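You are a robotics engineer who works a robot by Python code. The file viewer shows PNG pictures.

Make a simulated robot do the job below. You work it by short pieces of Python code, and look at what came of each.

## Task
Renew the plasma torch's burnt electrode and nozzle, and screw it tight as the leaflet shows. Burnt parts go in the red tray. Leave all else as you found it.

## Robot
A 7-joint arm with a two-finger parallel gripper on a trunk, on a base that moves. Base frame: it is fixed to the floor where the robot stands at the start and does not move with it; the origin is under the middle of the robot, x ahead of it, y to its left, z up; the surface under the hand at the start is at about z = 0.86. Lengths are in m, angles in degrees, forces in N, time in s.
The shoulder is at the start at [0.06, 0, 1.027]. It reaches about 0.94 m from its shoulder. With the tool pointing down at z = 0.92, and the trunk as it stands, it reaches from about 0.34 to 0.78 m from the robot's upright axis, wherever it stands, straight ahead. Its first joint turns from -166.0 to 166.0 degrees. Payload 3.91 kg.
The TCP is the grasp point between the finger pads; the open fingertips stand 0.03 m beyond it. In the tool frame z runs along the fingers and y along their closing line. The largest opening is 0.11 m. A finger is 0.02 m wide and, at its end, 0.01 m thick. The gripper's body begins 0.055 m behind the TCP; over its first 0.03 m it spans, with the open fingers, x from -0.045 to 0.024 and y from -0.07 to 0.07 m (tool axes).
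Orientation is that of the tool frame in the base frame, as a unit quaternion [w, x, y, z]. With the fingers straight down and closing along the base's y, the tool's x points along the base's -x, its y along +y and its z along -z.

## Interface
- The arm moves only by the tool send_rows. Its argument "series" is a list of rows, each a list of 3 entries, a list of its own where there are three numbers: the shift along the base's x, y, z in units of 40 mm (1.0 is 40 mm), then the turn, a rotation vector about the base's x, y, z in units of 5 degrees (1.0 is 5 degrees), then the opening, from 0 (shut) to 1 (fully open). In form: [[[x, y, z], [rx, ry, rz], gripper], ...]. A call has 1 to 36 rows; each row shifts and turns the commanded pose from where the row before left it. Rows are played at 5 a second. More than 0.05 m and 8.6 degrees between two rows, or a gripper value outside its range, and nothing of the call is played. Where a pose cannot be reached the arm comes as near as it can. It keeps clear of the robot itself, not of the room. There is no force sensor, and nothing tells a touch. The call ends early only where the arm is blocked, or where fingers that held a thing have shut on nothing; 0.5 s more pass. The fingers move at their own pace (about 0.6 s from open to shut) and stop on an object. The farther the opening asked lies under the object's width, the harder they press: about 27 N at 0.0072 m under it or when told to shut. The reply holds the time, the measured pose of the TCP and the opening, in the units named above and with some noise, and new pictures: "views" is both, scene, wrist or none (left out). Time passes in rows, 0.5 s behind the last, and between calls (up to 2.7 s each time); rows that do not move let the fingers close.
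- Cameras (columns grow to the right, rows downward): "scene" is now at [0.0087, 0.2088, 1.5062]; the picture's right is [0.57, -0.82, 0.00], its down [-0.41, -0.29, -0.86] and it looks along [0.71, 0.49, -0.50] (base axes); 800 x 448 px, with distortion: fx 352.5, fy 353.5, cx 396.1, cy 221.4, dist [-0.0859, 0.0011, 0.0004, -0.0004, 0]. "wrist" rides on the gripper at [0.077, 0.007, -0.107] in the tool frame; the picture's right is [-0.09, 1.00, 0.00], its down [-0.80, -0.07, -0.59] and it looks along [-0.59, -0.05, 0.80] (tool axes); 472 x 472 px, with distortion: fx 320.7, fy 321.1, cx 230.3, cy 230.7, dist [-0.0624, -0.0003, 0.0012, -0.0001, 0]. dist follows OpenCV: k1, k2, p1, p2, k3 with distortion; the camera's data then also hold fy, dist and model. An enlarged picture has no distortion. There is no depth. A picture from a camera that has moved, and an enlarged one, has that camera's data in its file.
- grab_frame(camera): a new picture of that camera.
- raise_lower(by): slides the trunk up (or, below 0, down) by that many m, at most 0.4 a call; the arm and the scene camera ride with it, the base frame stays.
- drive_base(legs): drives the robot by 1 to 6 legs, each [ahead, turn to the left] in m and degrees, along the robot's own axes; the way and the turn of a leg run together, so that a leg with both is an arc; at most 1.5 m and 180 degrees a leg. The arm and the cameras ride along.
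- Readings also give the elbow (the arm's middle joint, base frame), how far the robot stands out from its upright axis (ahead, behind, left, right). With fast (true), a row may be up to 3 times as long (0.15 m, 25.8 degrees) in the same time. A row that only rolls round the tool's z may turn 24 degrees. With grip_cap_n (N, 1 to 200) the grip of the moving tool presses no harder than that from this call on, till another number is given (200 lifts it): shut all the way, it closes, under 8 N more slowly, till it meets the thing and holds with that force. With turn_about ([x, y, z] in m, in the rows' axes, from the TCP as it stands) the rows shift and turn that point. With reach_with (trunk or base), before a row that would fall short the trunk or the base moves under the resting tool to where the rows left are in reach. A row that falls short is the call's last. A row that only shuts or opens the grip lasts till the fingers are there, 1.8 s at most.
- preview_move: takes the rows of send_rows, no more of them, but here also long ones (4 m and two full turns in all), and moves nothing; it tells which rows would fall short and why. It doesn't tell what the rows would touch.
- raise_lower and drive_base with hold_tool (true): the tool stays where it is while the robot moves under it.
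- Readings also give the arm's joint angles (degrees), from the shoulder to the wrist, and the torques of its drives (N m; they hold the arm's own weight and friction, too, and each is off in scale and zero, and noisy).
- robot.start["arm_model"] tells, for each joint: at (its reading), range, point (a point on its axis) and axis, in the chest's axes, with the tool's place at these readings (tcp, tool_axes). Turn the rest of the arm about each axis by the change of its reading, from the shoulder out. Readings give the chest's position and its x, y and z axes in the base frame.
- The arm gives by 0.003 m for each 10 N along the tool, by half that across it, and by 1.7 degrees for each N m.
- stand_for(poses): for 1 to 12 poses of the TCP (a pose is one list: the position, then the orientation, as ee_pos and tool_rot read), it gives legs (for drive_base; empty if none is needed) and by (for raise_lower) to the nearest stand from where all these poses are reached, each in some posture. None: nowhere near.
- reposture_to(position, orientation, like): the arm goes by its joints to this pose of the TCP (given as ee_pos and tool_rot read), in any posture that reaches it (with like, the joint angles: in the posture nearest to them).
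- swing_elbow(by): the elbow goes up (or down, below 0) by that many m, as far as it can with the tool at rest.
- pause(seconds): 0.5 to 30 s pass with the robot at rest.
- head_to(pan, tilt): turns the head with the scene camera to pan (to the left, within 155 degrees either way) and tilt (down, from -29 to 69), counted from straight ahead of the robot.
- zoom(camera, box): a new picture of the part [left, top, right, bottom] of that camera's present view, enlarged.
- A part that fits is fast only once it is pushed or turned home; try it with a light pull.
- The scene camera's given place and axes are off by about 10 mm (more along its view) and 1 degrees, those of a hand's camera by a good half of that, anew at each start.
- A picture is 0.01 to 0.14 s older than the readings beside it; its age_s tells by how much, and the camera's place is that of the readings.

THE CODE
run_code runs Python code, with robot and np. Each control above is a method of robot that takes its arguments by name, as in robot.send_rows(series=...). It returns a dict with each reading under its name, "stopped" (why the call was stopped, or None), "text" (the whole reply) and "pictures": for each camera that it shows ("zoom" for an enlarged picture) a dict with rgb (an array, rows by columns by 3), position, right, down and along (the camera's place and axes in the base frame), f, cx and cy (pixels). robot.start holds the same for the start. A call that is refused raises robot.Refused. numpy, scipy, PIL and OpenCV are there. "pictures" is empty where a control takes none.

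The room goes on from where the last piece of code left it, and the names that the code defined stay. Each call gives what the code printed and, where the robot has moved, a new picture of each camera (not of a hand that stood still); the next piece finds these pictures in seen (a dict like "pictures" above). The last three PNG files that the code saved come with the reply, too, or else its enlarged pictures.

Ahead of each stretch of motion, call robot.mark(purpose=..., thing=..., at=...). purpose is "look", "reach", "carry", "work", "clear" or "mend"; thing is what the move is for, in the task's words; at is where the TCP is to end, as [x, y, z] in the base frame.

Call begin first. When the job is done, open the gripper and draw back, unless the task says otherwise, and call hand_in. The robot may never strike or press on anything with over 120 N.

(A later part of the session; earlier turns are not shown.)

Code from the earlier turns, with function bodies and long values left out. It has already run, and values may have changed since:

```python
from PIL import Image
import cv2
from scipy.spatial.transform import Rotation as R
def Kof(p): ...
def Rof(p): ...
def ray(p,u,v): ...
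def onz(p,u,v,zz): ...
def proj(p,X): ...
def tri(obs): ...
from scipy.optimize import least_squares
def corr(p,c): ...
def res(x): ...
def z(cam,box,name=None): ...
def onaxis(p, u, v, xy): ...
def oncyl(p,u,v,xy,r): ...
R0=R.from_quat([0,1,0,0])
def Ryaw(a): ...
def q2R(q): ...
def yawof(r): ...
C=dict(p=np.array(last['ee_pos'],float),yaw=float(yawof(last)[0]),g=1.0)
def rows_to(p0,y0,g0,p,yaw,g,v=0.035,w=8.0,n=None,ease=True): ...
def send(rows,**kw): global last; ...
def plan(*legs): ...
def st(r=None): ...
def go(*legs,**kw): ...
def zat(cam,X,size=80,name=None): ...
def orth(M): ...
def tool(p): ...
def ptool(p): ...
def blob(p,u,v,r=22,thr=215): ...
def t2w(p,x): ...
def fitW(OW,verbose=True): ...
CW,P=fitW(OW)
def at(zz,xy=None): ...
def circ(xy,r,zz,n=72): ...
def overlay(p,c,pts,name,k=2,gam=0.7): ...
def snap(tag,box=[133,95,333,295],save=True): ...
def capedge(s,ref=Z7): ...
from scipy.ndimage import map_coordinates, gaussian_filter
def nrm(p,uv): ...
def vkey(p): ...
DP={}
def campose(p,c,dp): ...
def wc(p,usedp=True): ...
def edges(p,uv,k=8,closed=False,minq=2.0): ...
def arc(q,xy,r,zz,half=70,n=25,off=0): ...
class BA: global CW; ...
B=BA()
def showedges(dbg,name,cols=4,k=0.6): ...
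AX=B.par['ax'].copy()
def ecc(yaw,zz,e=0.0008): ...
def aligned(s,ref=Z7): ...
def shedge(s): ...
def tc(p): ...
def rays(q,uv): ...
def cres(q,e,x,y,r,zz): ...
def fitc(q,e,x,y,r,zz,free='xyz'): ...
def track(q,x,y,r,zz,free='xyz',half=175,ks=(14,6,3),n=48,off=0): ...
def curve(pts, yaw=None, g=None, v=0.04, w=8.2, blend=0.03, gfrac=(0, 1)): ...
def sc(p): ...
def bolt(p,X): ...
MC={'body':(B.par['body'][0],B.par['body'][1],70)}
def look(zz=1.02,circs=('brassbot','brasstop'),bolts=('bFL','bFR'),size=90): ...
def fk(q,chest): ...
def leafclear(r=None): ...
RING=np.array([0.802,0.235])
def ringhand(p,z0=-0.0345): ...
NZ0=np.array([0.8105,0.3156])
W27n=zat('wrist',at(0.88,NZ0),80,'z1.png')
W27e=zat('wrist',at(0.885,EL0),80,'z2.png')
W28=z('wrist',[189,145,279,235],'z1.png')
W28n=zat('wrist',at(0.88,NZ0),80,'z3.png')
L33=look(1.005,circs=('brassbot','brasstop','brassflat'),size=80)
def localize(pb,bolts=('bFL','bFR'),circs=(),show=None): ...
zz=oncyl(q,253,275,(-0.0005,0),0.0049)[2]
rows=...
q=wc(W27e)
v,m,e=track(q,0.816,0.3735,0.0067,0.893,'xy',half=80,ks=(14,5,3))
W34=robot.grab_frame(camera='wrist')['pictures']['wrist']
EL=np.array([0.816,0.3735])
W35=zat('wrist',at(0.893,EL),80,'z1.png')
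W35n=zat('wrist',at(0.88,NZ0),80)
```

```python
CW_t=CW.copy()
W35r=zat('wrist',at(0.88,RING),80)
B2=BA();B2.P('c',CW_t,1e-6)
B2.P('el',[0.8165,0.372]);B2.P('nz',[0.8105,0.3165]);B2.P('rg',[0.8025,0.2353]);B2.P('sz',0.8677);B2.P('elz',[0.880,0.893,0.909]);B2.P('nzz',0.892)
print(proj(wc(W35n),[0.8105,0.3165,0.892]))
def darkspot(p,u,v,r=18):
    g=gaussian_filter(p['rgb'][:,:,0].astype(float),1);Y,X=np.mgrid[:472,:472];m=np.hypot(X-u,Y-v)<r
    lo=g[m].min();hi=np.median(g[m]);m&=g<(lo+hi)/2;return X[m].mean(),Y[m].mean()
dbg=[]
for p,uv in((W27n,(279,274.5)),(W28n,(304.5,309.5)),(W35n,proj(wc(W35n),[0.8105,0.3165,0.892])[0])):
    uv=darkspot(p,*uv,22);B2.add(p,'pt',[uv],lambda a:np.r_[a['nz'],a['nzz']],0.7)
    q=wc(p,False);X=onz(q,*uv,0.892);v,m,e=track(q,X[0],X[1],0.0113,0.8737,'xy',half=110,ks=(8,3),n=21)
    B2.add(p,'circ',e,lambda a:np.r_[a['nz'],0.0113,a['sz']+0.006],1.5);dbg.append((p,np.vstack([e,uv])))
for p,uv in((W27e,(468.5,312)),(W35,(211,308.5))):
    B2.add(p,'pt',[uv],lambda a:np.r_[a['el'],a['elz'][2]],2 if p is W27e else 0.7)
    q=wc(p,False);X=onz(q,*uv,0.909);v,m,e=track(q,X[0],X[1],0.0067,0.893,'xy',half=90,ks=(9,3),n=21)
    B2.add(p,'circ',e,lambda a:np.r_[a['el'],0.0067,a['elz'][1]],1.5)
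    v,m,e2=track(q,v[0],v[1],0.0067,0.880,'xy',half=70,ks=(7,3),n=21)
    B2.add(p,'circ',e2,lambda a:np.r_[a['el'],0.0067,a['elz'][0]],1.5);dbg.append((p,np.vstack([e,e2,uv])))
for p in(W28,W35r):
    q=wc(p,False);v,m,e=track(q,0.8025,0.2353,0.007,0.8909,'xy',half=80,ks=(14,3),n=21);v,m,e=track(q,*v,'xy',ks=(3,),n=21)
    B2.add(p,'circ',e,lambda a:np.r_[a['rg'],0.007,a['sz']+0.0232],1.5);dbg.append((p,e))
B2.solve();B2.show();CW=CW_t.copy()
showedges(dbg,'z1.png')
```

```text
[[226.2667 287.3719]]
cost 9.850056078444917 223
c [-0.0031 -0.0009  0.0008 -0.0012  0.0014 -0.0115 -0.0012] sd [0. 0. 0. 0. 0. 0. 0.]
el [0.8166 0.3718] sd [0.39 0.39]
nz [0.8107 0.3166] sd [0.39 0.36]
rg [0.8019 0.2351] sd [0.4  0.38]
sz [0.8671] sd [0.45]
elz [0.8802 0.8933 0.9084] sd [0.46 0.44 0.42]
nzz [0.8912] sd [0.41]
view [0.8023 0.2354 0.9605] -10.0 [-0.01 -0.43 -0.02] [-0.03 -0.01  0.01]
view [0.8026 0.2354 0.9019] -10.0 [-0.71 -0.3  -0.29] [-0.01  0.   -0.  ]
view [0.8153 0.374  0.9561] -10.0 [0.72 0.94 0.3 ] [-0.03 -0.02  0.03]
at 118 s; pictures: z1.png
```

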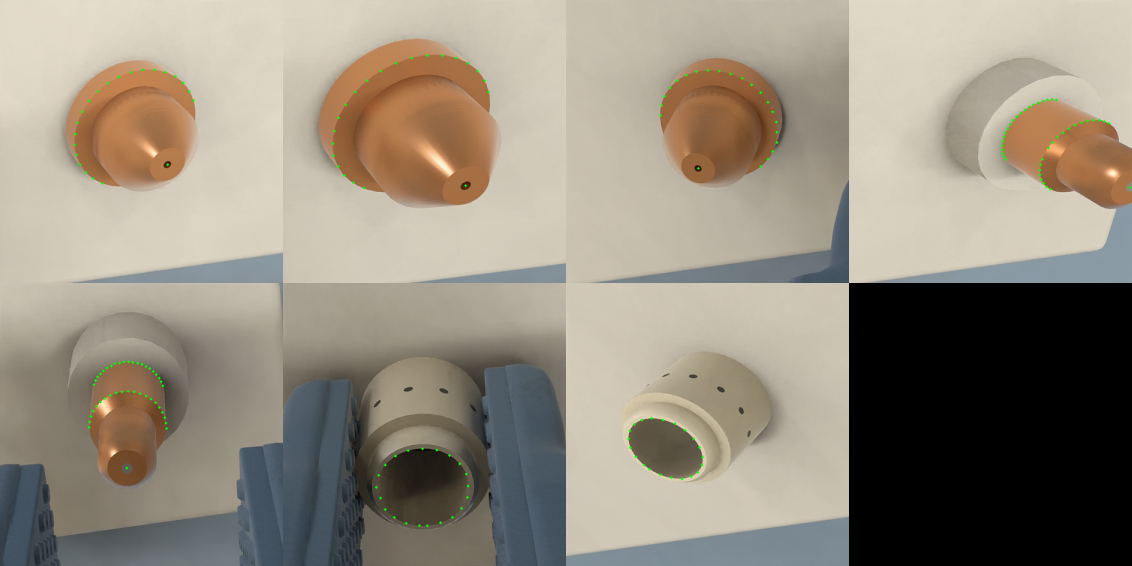

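```python
EL=B2.par['el'].copy();NZ=B2.par['nz'].copy()
go(dict(p=[EL[0],EL[1]-0.0009,0.9128],g=0.21,v=0.016))
def elhand(p,zb,x=0,y=0,k=16,name='z1.png'):
    q=tc(p)
    v,m,e0=track(q,x,y,0.0067,zb+0.0131,'xy',half=70,ks=(k,4,3),n=21);print('collar top',v*1e3,round(m,2))
    v1,m,e1=track(q,v[0],v[1],0.0033,zb+0.0282,'xy',ks=(7,3),n=31);print('tip',v1*1e3,round(m,2))
    v2,m,e2=track(q,v[0],v[1],0.0067,zb,'xy',half=60,ks=(6,3),n=21);print('collar bottom',v2*1e3,round(m,2))
    showedges([(q,np.vstack([e0,e1,e2]))],name,1,2);return v
W36=z('wrist',[189,145,279,235]);elhand(W36,-0.0326);print(ptool(W36))
Z36=zat('scene',at(0.90,EL),75,'z2.png')
```

```text
t 119.3 cmd [0.8166 0.3709 0.9128] -10.0 | err mm [1.3 0.7 1.1] ypr [-9.98 -0.11 -0.01] w 0.0235 
   q [13.1, 64.1, 30.9, 69.7, -34.4, 55.0, 33.1] tq [0.0, -24.63, 3.96, -6.09, -0.01, 0.09, -0.06] chest z 1.1569
collar top [ -0.5408  -0.4356   6.7    -19.5   ] 0.02
tip [-0.4744 -0.4497  3.3    -4.4   ] 0.56
collar bottom [ -0.5562  -0.4243   6.7    -32.6   ] 0.02
(array([0.8174, 0.3715, 0.9133]), array([-10.0664,   0.0579,   0.047 ]))
at 119 s; pictures: scene, wrist, z1.png, z2.png
```

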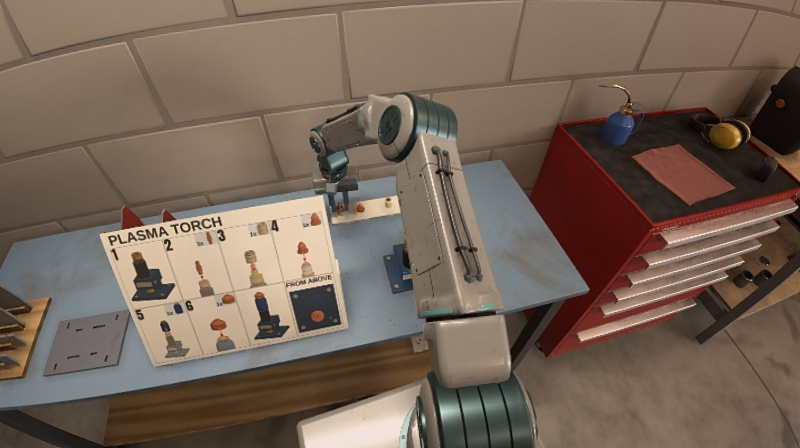

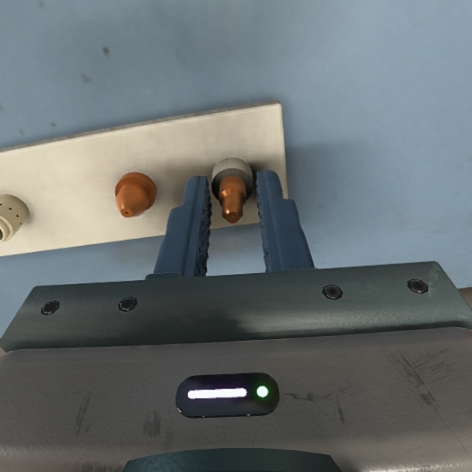

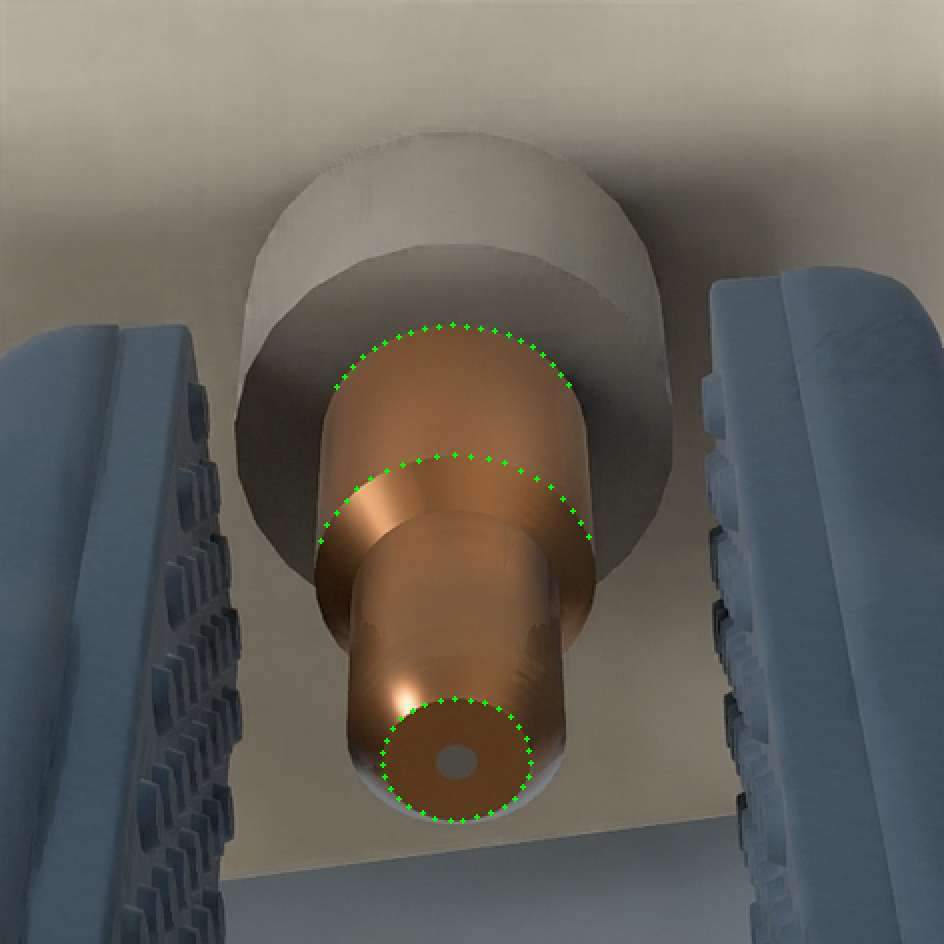

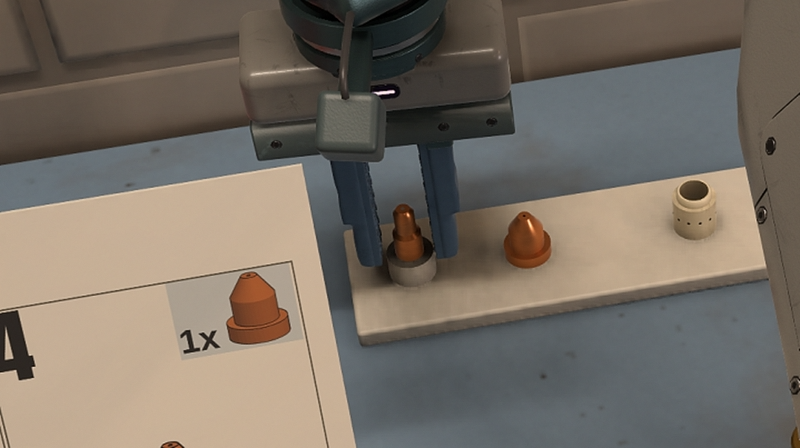

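```python
go(dict(g=0,n=1))
W37=z('wrist',[189,145,279,235]);elhand(W37,-0.0326,-0.0005)
robot.mark(purpose='carry',thing='new electrode',at=at(1.0306))
rows=plan(dict(d=[0,0,0.02],n=5));send(rows)
send(curve([at(0.99,EL),[0.76,0.285,1.06],at(1.10),at(1.053)],blend=0.04));st()
L38=look(1.005,circs=('brasstop','brassflat'),size=80)
W38=z('wrist',[189,145,279,235]);v=elhand(W38,-0.0326,-0.0005,name='z3.png')
```

```text
t 119.8 cmd [0.8166 0.3709 0.9128] -10.0 | err mm [1.4 0.8 1.2] ypr [-9.98 -0.11 -0.01] w 0.012 
   q [13.1, 64.2, 30.9, 69.7, -34.4, 55.1, 33.1] tq [0.26, -24.02, 3.71, -6.18, -0.17, -0.01, -0.03] chest z 1.1569
collar top [ -0.8817   0.0173   6.7    -19.5   ] 0.26
tip [-0.8484 -0.0068  3.3    -4.4   ] 0.59
collar bottom [ -0.8755   0.0158   6.7    -32.6   ] 0.02
t 125.1 cmd [0.5581 0.2611 1.053 ] -10.0 | err mm [0.  1.5 0.3] ypr [-9.98 -0.11 -0.01] w 0.012 
   q [47.7, 21.0, 42.9, 125.8, -22.0, 40.6, 20.5] tq [0.18, -12.43, 1.52, -5.24, -0.11, -0.02, -0.03] chest z 1.1564
TCP-axis mm [0.22 0.5 ] z 1.0525 ypr [-10.06   0.14   0.06] dp [-0.13  0.22  0.54 -0.41 -0.63  0.11] cost 8.8 2
collar top [ -0.888    0.0095   6.7    -19.5   ] 0.18
tip [-0.8486 -0.0229  3.3    -4.4   ] 0.61
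collar bottom [ -0.9323   0.0181   6.7    -32.6   ] 0.14
at 125 s; pictures: scene, wrist, z1.png, z2.png, z3.png
```

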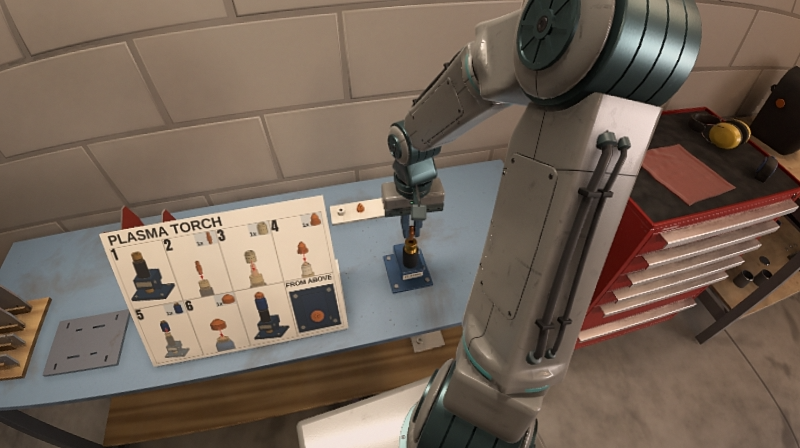

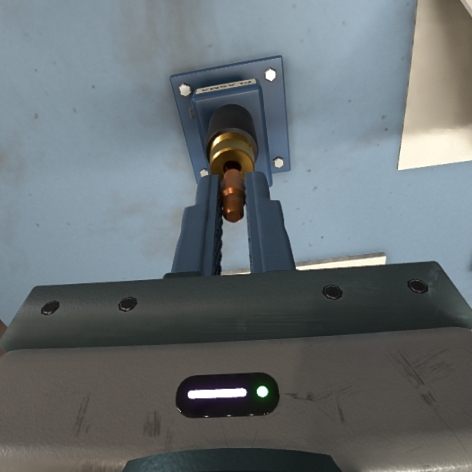

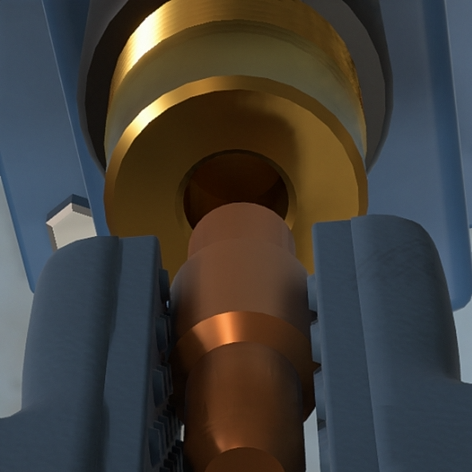

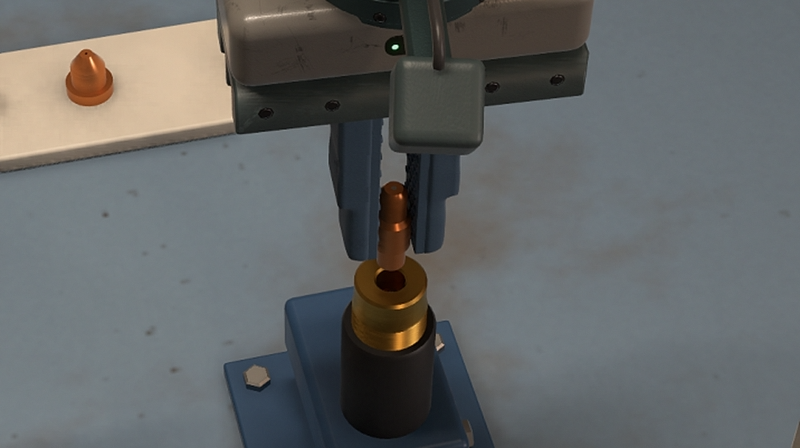

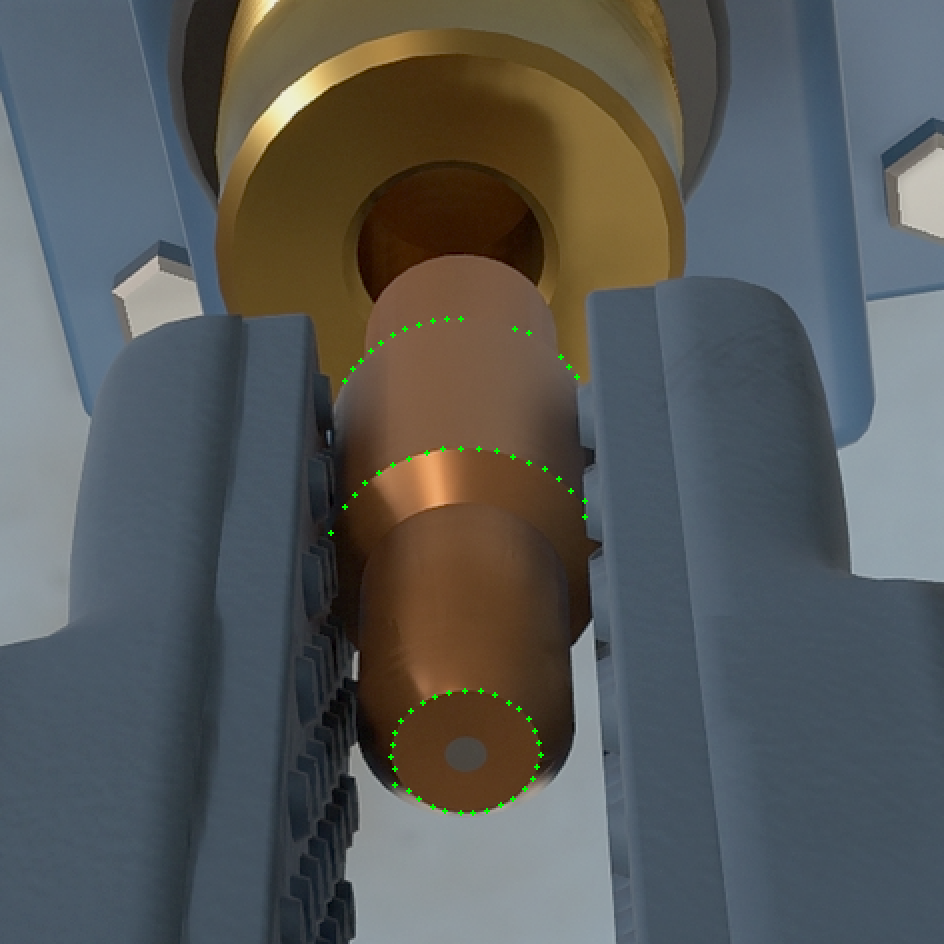

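```python
def partoff(L,x,y,zz):
    X,Rt=L[3],L[4];p=X+Rt.apply([-x,y,-zz]);print('part end - axis mm',np.round((p[:2]-AX)*1e3,2),'z',round(p[2],4));return p
go(dict(d=[0.0006,-0.0007,-0.009],n=3))
L39=look(1.005,circs=('brasstop','brassflat'),size=80);partoff(L39,-0.0009,0,-0.0446)
```

```text
t 126.1 cmd [0.5587 0.2604 1.044 ] -10.0 | err mm [1.6 1.2 2.5] ypr [-9.98 -0.23 -0.02] w 0.012 
   q [47.0, 21.9, 41.9, 126.1, -23.2, 39.4, 21.3] tq [-0.12, -11.8, 1.62, -5.48, -0.17, -0.02, -0.01] chest z 1.1564
TCP-axis mm [-0.36 -0.32] z 1.0456 ypr [-10.12  -0.02  -0.04] dp [ 0.02  0.   -0.28  0.15 -0.57  0.11] cost 5.3 2
part end - axis mm [-1.23 -0.19] z 1.001
at 126 s; pictures: scene, wrist, z1.png, z2.png
```

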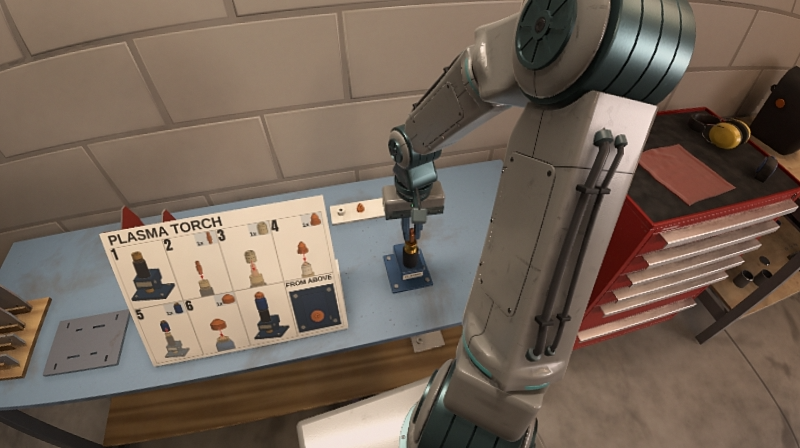

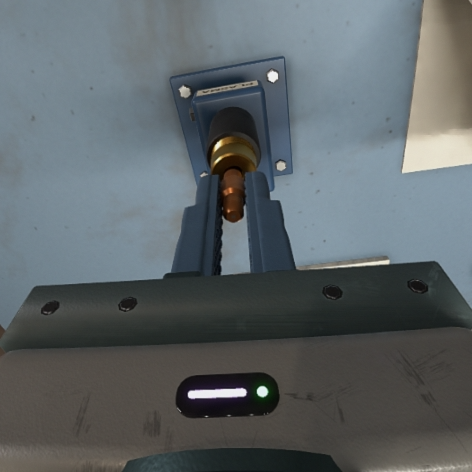

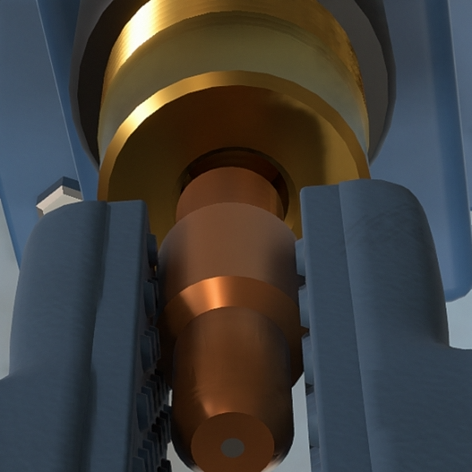

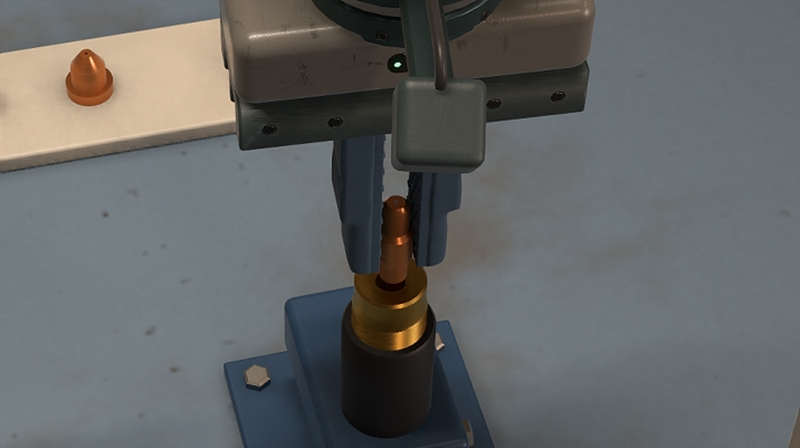

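```python
go(dict(d=[0.0007,0.0001,-0.002],n=1),dict(d=[0,0,-0.006],n=3))
L40=look(1.005,circs=('brasstop','brassflat'),size=80);partoff(L40,-0.0009,0,-0.0446)
W40=z('wrist',[189,145,279,235]);v=elhand(W40,-0.0326,-0.0009,name='z3.png')
```

```text
t 127.3 cmd [0.5594 0.2605 1.036 ] -10.0 | err mm [-0.4  1.5  1.5] ypr [-9.98 -0.11 -0.01] w 0.012 
   q [45.8, 23.1, 40.8, 126.2, -24.4, 38.4, 22.5] tq [-0.03, -12.01, 1.72, -5.54, -0.13, 0.03, -0.06] chest z 1.1564
TCP-axis mm [1.23 0.17] z 1.0367 ypr [-9.96  0.07 -0.05] dp [-0.39  0.54 -0.42  0.36 -0.51  0.05] cost 6.9 2
part end - axis mm [0.29 0.29] z 0.9921
collar top [ -0.8941   0.0175   6.7    -19.5   ] 0.11
tip [-0.8564 -0.0138  3.3    -4.4   ] 0.6
collar bottom [ -0.9193   0.0144   6.7    -32.6   ] 0.16
at 127 s; pictures: scene, wrist, z1.png, z2.png, z3.png
```

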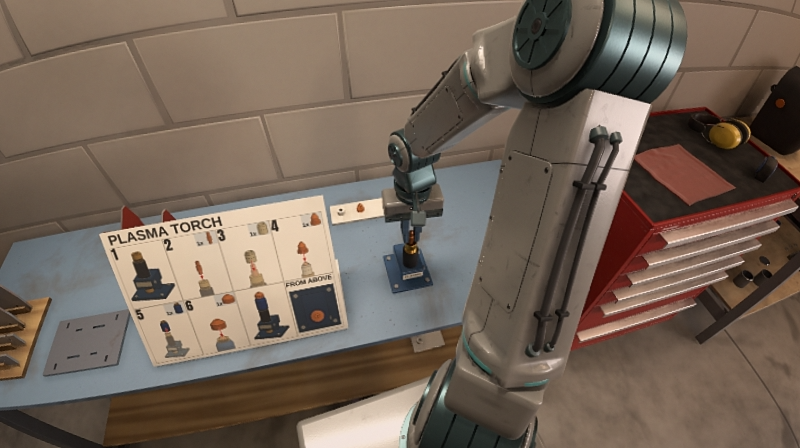

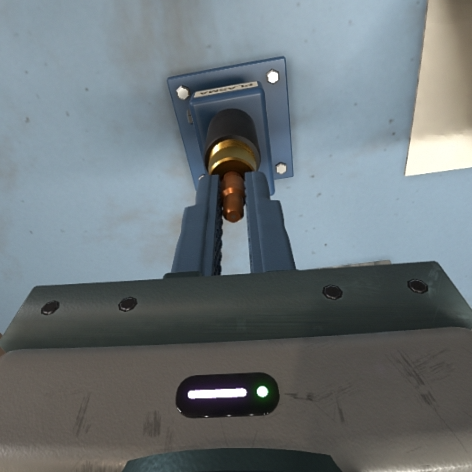

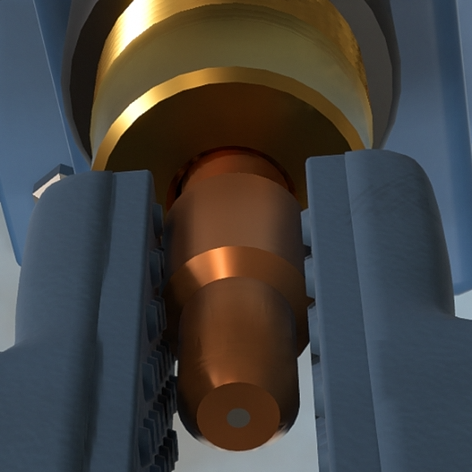

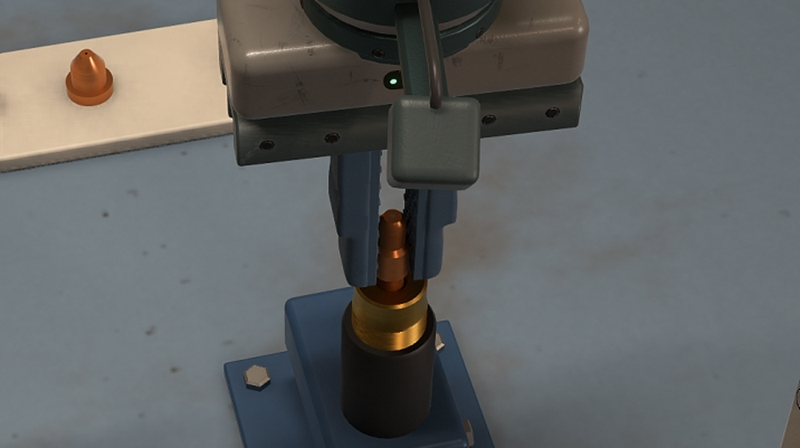

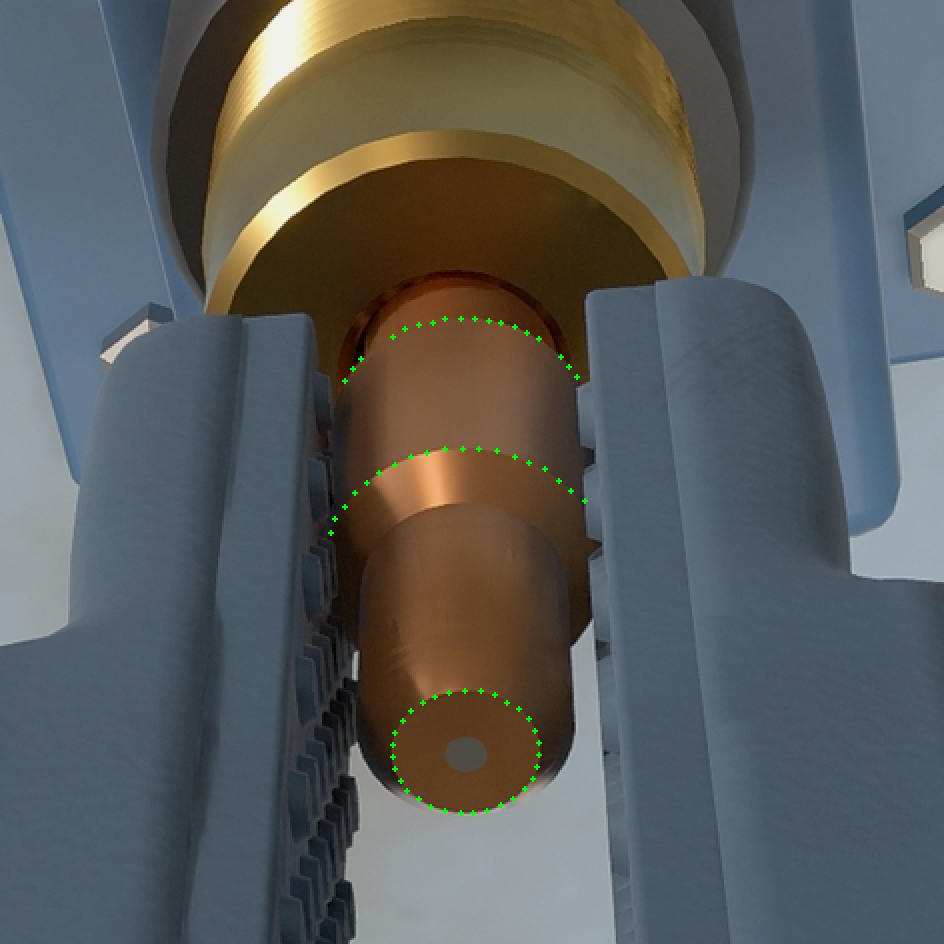

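```python
robot.mark(purpose='work',thing='new electrode',at=at(1.0306))
go(dict(d=[-0.0003,-0.0001,-0.0083],n=4))
L41=look(1.005,circs=('brasstop',),size=80);partoff(L41,-0.0009,0,-0.0326)
W41=z('wrist',[189,145,279,235]);v=elhand(W41,-0.0326,-0.0009,name='z3.png')
```

```text
t 128.3 cmd [0.5591 0.2604 1.0277] -10.0 | err mm [1.9 0.1 2.2] ypr [-9.98 -0.11 -0.01] w 0.012 
   q [45.0, 23.9, 39.9, 126.4, -25.4, 37.5, 23.3] tq [-0.69, -11.43, 1.59, -5.13, -0.21, -0.12, -0.02] chest z 1.1565
TCP-axis mm [ 1.42 -0.18] z 1.0303 ypr [-10.08  -0.    -0.02] dp [-1.28  0.26  0.23  0.07  0.3   0.13] cost 7.6 2
part end - axis mm [ 0.53 -0.03] z 0.9977
collar top [ -0.8961   0.0329   6.7    -19.5   ] 0.12
tip [-0.8553 -0.0104  3.3    -4.4   ] 0.59
collar bottom [ -0.8962  -0.0048   6.7    -32.6   ] 0.13
at 128 s; pictures: scene, wrist, z1.png, z2.png, z3.png
```

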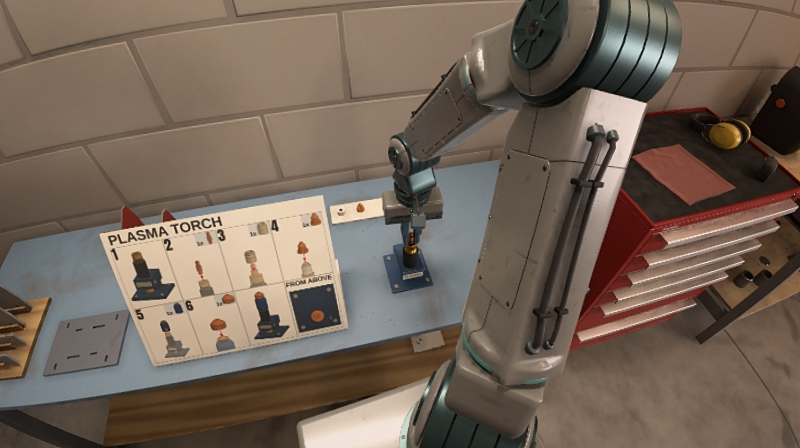

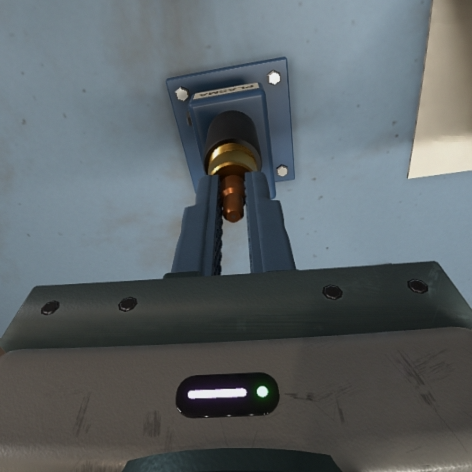

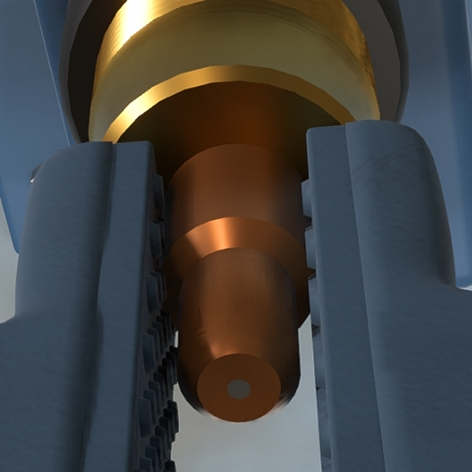

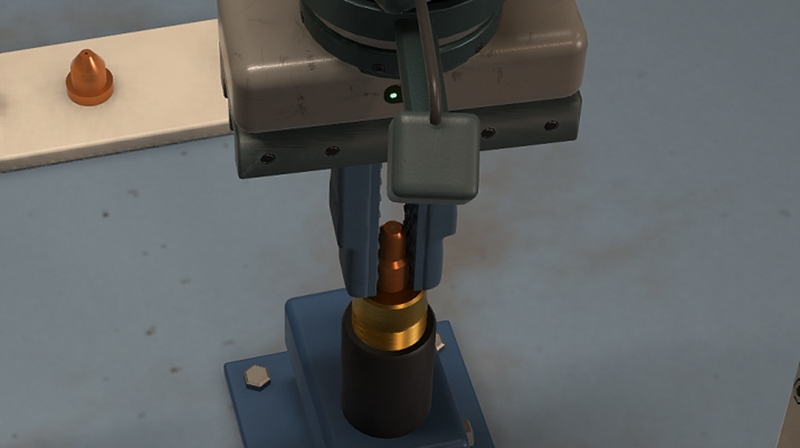

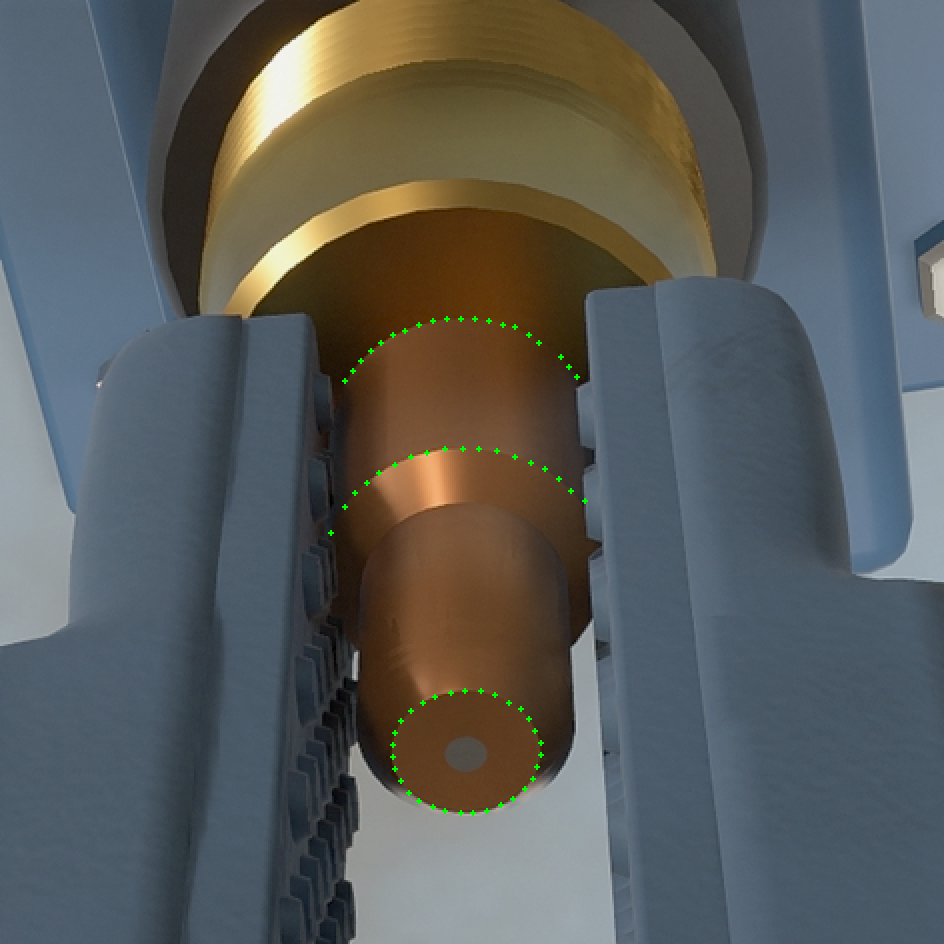

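```python
go(dict(d=[0,0,-0.0018],n=2))
robot.mark(purpose='clear',thing='new electrode',at=at(1.075))
go(dict(d=[0,0,0.004],n=1),dict(g=0.24,n=1),dict(p=at(1.075),v=0.02))
L42=look(1.01,bolts=('bFL','bFR','bBL'),circs=('brasstop','brassflat'),size=80)
q=wc(L42[0])
for n,h in(('colbot',70),('coltop',70),('eltop',175)):
    v,m,e=track(q,*AX,*MC[n][:2],'xy',half=h,ks=(8,3));print(n,np.round((v[:2]-AX)*1e3,2),round(m,2))
```

```text
t 128.9 cmd [0.5591 0.2604 1.0259] -10.0 | err mm [1.9 0.1 4. ] ypr [-9.98 -0.23 -0.02] w 0.012 
   q [44.9, 23.9, 39.9, 126.4, -25.4, 37.4, 23.3] tq [-0.95, -10.01, 0.81, -2.95, -0.05, 0.07, -0.01] chest z 1.1565
t 130.7 cmd [0.5581 0.2611 1.075 ] -10.0 | err mm [ 0.6 -0.6  0.5] ypr [-9.98 -0.22 -0.13] w 0.0268 
   q [49.3, 17.9, 44.0, 124.6, -18.2, 43.6, 16.9] tq [-0.01, -10.62, 1.39, -6.06, -0.12, 0.07, -0.05] chest z 1.1564
TCP-axis mm [-0.11 -0.29] z 1.0768 ypr [-10.03  -0.13  -0.13] dp [-0.31  0.11  0.72  0.36 -0.24  0.08] cost 5.7 3
colbot [0.38 0.04] 0.05
coltop [0.35 0.04] 0.12
eltop [0.32 0.07] 0.24
at 131 s; pictures: scene, wrist, z1.png, z2.png
```

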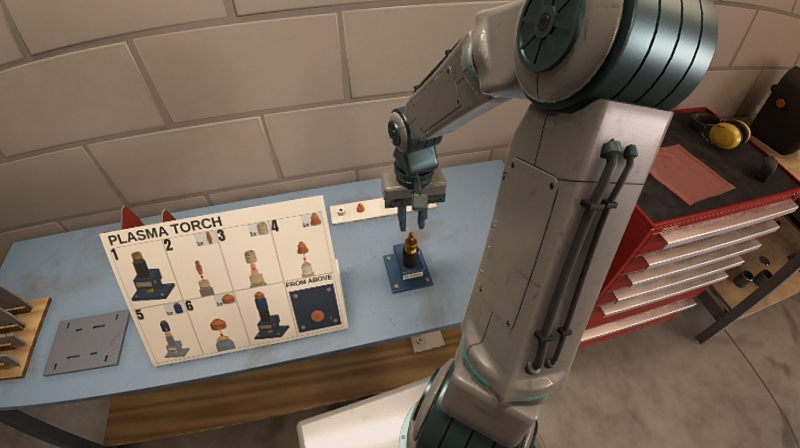

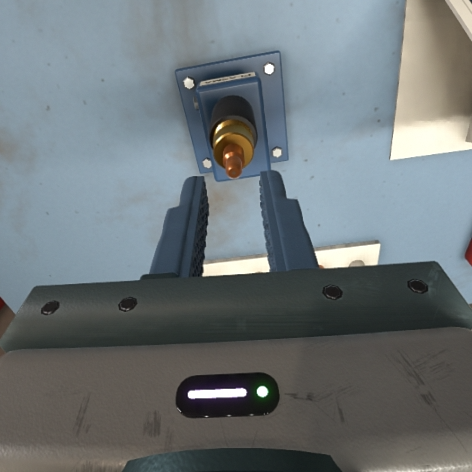

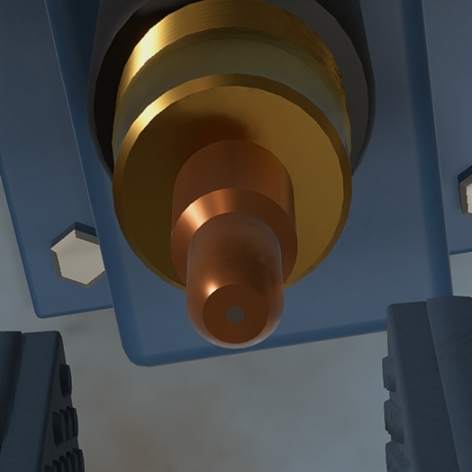

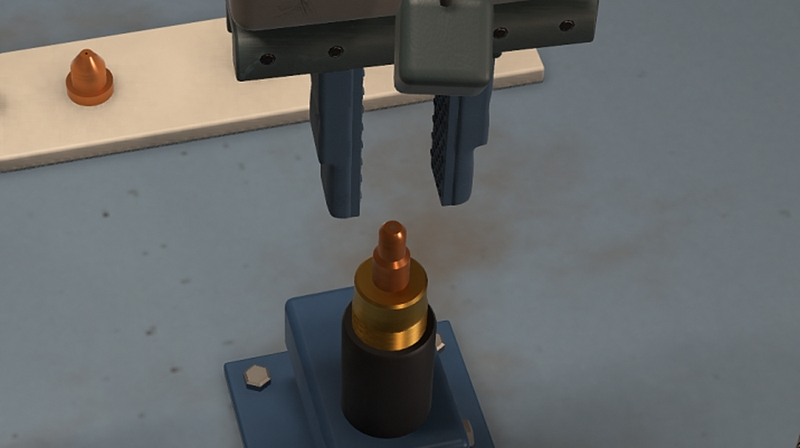

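```python
robot.mark(purpose='reach',thing='swirl ring',at=at(0.9017,RING))
rows=curve([[0.70,0.246,1.075],at(1.0,RING),at(0.935,RING)],blend=0.04,g=0.32,gfrac=(0.1,0.7))
rows+=rows_to(np.zeros(3),0,0.32,[0,0,0.9014-0.935],0,0.32,n=4)
send(rows,grip_cap_n=15);st()
W43=z('wrist',[189,145,279,235],'z1.png');ringhand(W43);print(ptool(W43))
```

```text
t 134.8 cmd [0.802  0.235  0.9014] -10.0 | err mm [ 0.1 -1.   0.7] ypr [-10.1   0.   -0. ] w 0.0361 
   q [25.8, 64.0, 30.4, 72.2, -34.9, 52.8, 21.8] tq [-0.03, -24.26, 3.39, -5.1, -0.22, -0.04, 0.02] chest z 1.1565
[[  0.04   0.44  10.6  -34.5 ]
 [  0.08   0.41  10.6  -15.3 ]
 [  0.18   0.39   7.   -11.3 ]
 [ -0.27   0.43   7.   -10.59]]
(array([0.802 , 0.2352, 0.9019]), array([-10.0474,   0.0314,   0.0427]))
at 135 s; pictures: scene, wrist, z1.png
```

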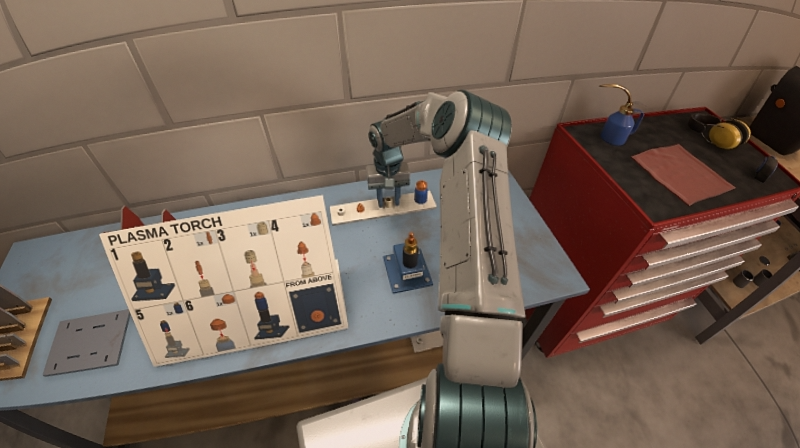

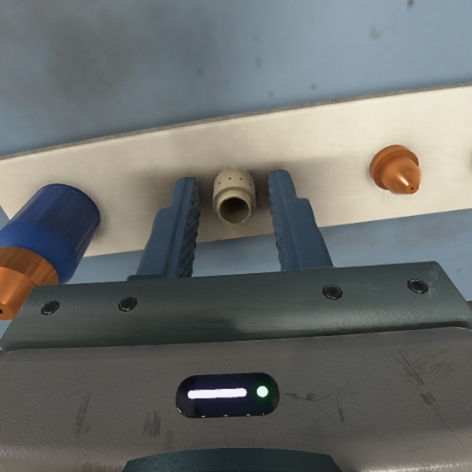

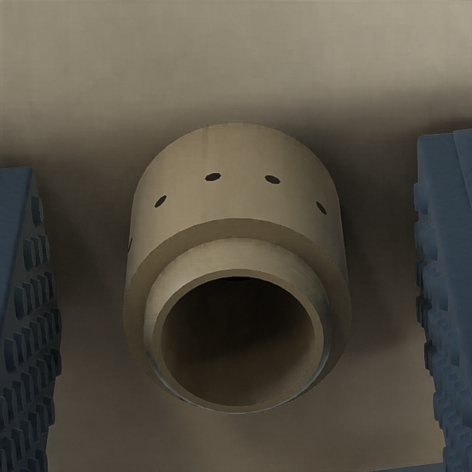

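```python
go(dict(g=0,n=1))
W44=z('wrist',[189,145,279,235]);ringhand(W44,-0.0338)
robot.mark(purpose='carry',thing='swirl ring',at=at(1.032))
T1=AX+[0.0007,-0.0002]
send(curve([at(1.0,RING),[0.70,0.246,1.08],at(1.11,T1),at(1.067,T1)],blend=0.04));st()
L45=look(1.012,circs=('brasstop','brassflat'),size=90)
W45=z('wrist',[189,145,279,235]);ringhand(W45,-0.0338);partoff(L45,-0.0003,0,-0.0338)
```

```text
t 136.0 cmd [0.802  0.235  0.9014] -10.0 | err mm [ 0.6 -1.   0.6] ypr [-10.1   0.   -0. ] w 0.0203 
   q [25.7, 64.1, 30.4, 72.1, -34.9, 52.9, 21.8] tq [-0.04, -23.96, 3.24, -6.11, -0.16, 0.01, -0.05] chest z 1.1565
[[ -0.55   0.02  10.6  -33.8 ]
 [ -0.55  -0.01  10.6  -14.6 ]
 [ -0.48   0.02   7.   -10.6 ]
 [ -0.73   0.03   7.   -10.22]]
t 139.7 cmd [0.5588 0.2609 1.067 ] -10.0 | err mm [-0.2  1.1  0.6] ypr [-10.1   0.   -0. ] w 0.02 
   q [49.3, 19.6, 44.5, 125.0, -20.4, 42.6, 19.0] tq [0.18, -11.62, 1.29, -5.96, -0.13, -0.07, -0.03] chest z 1.1571
TCP-axis mm [0.36 0.34] z 1.0672 ypr [-10.03   0.07   0.02] dp [ 0.25 -1.31  0.72 -0.26 -0.34  0.09] cost 7.1 2
[[ -0.6    0.01  10.6  -33.8 ]
 [ -0.56  -0.01  10.6  -14.6 ]
 [ -0.48   0.02   7.   -10.6 ]
 [ -0.81   0.04   7.   -10.09]]
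part end - axis mm [0.02 0.4 ] z 1.0334
at 140 s; pictures: scene, wrist, z1.png, z2.png
```

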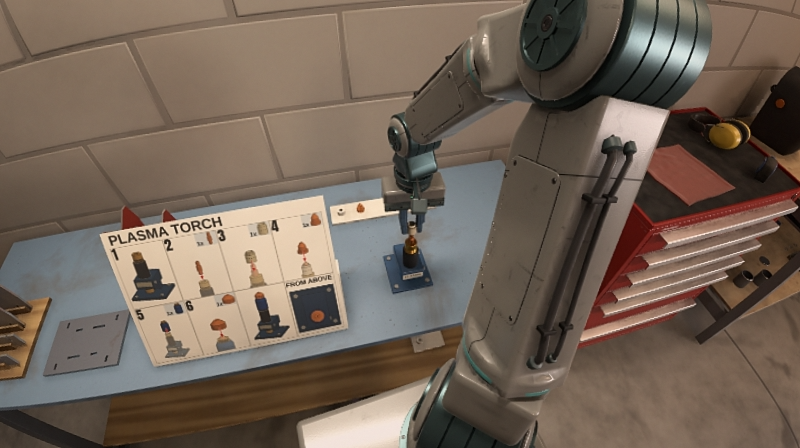

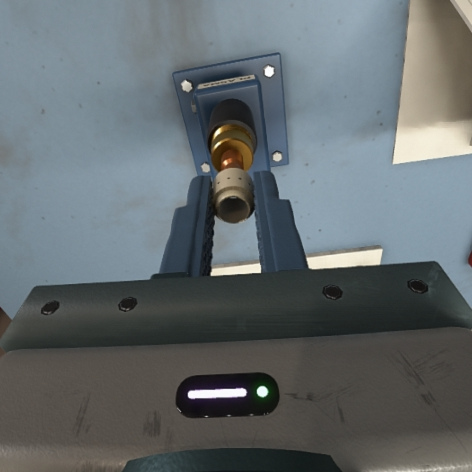

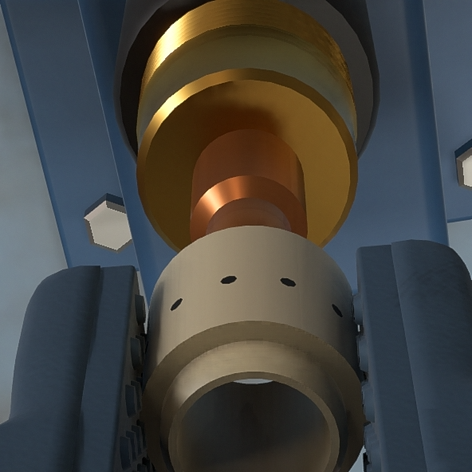

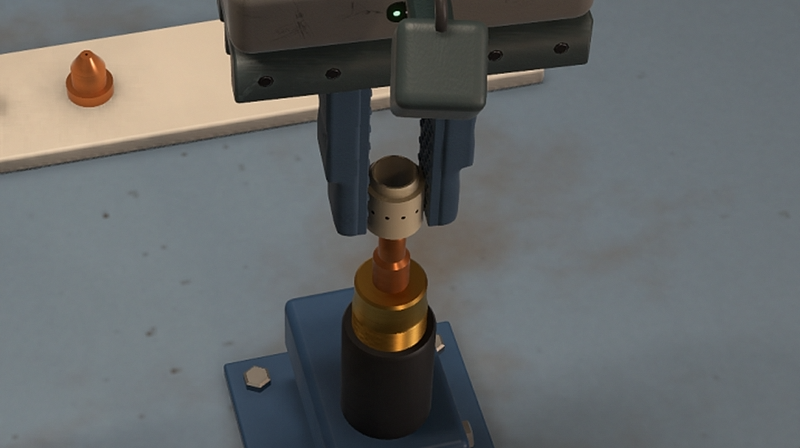

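```python
go(dict(d=[0.0002,-0.0004,-0.018],n=4,ease=False),dict(d=[0,0,-0.010],n=5,ease=False))
L46=look(1.012,circs=('brasstop',),size=90)
W46=z('wrist',[189,145,279,235]);ringhand(W46,-0.0338);partoff(L46,-0.00055,0,-0.0338)
```

```text
t 142.0 cmd [0.559  0.2605 1.039 ] -10.0 | err mm [-0.2 -0.2  1.3] ypr [-10.1   0.   -0. ] w 0.02 
   q [46.4, 22.8, 41.3, 126.3, -24.2, 38.7, 22.2] tq [0.62, -12.41, 1.25, -5.58, -0.16, 0.08, -0.05] chest z 1.1571
TCP-axis mm [ 0.43 -0.72] z 1.0392 ypr [-10.06   0.1   -0.02] dp [-0.75  0.02  0.17  0.44 -0.06  0.08] cost 4.1 2
[[ -0.62   0.03  10.6  -33.8 ]
 [ -0.56  -0.    10.6  -14.6 ]
 [ -0.49   0.01   7.   -10.6 ]
 [ -0.77   0.03   7.   -10.15]]
part end - axis mm [-0.16 -0.64] z 1.0054
at 142 s; pictures: scene, wrist, z1.png, z2.png
```

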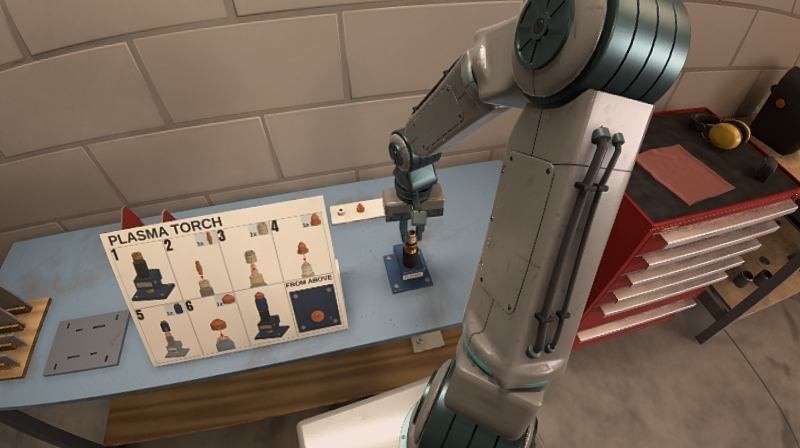

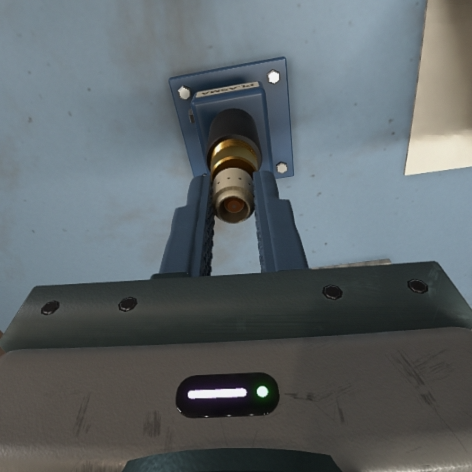

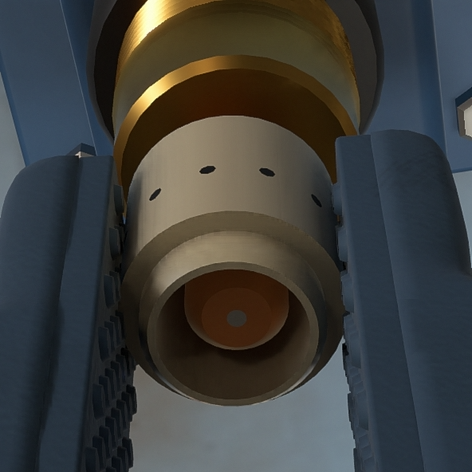

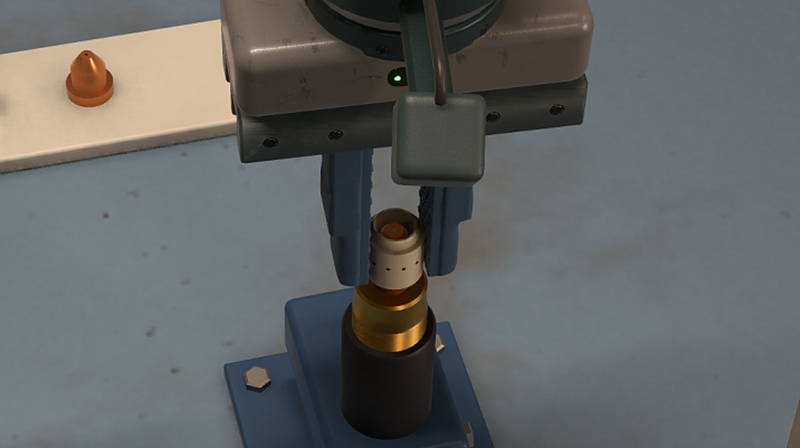

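```python
robot.mark(purpose='work',thing='swirl ring',at=at(1.0318))
go(dict(d=[0.0,0.0006,-0.004],n=2,ease=False),dict(d=[0,0,-0.0065],n=3,ease=False))
L47=look(1.012,circs=('brasstop',),size=90)
W47=z('wrist',[189,145,279,235]);ringhand(W47,-0.0338);partoff(L47,-0.00055,0,-0.0338)
```

```text
t 143.4 cmd [0.559  0.2611 1.0285] -10.0 | err mm [1.  0.3 4. ] ypr [-10.1    0.01  -0.11] w 0.02 
   q [45.2, 23.8, 40.2, 126.7, -25.5, 37.5, 23.5] tq [-1.39, -10.44, 1.65, -4.37, 0.05, -0.28, 0.04] chest z 1.1573
TCP-axis mm [0.13 0.05] z 1.031 ypr [-10.05   0.04  -0.06] dp [-0.59  0.23  0.43  0.29  0.13  0.07] cost 4.3 2
[[ -0.56   0.02  10.6  -33.8 ]
 [ -0.53  -0.02  10.6  -14.6 ]
 [ -0.48  -0.01   7.   -10.6 ]
 [ -0.77   0.01   7.   -10.14]]
part end - axis mm [-0.44  0.11] z 0.9972
at 143 s; pictures: scene, wrist, z1.png, z2.png
```

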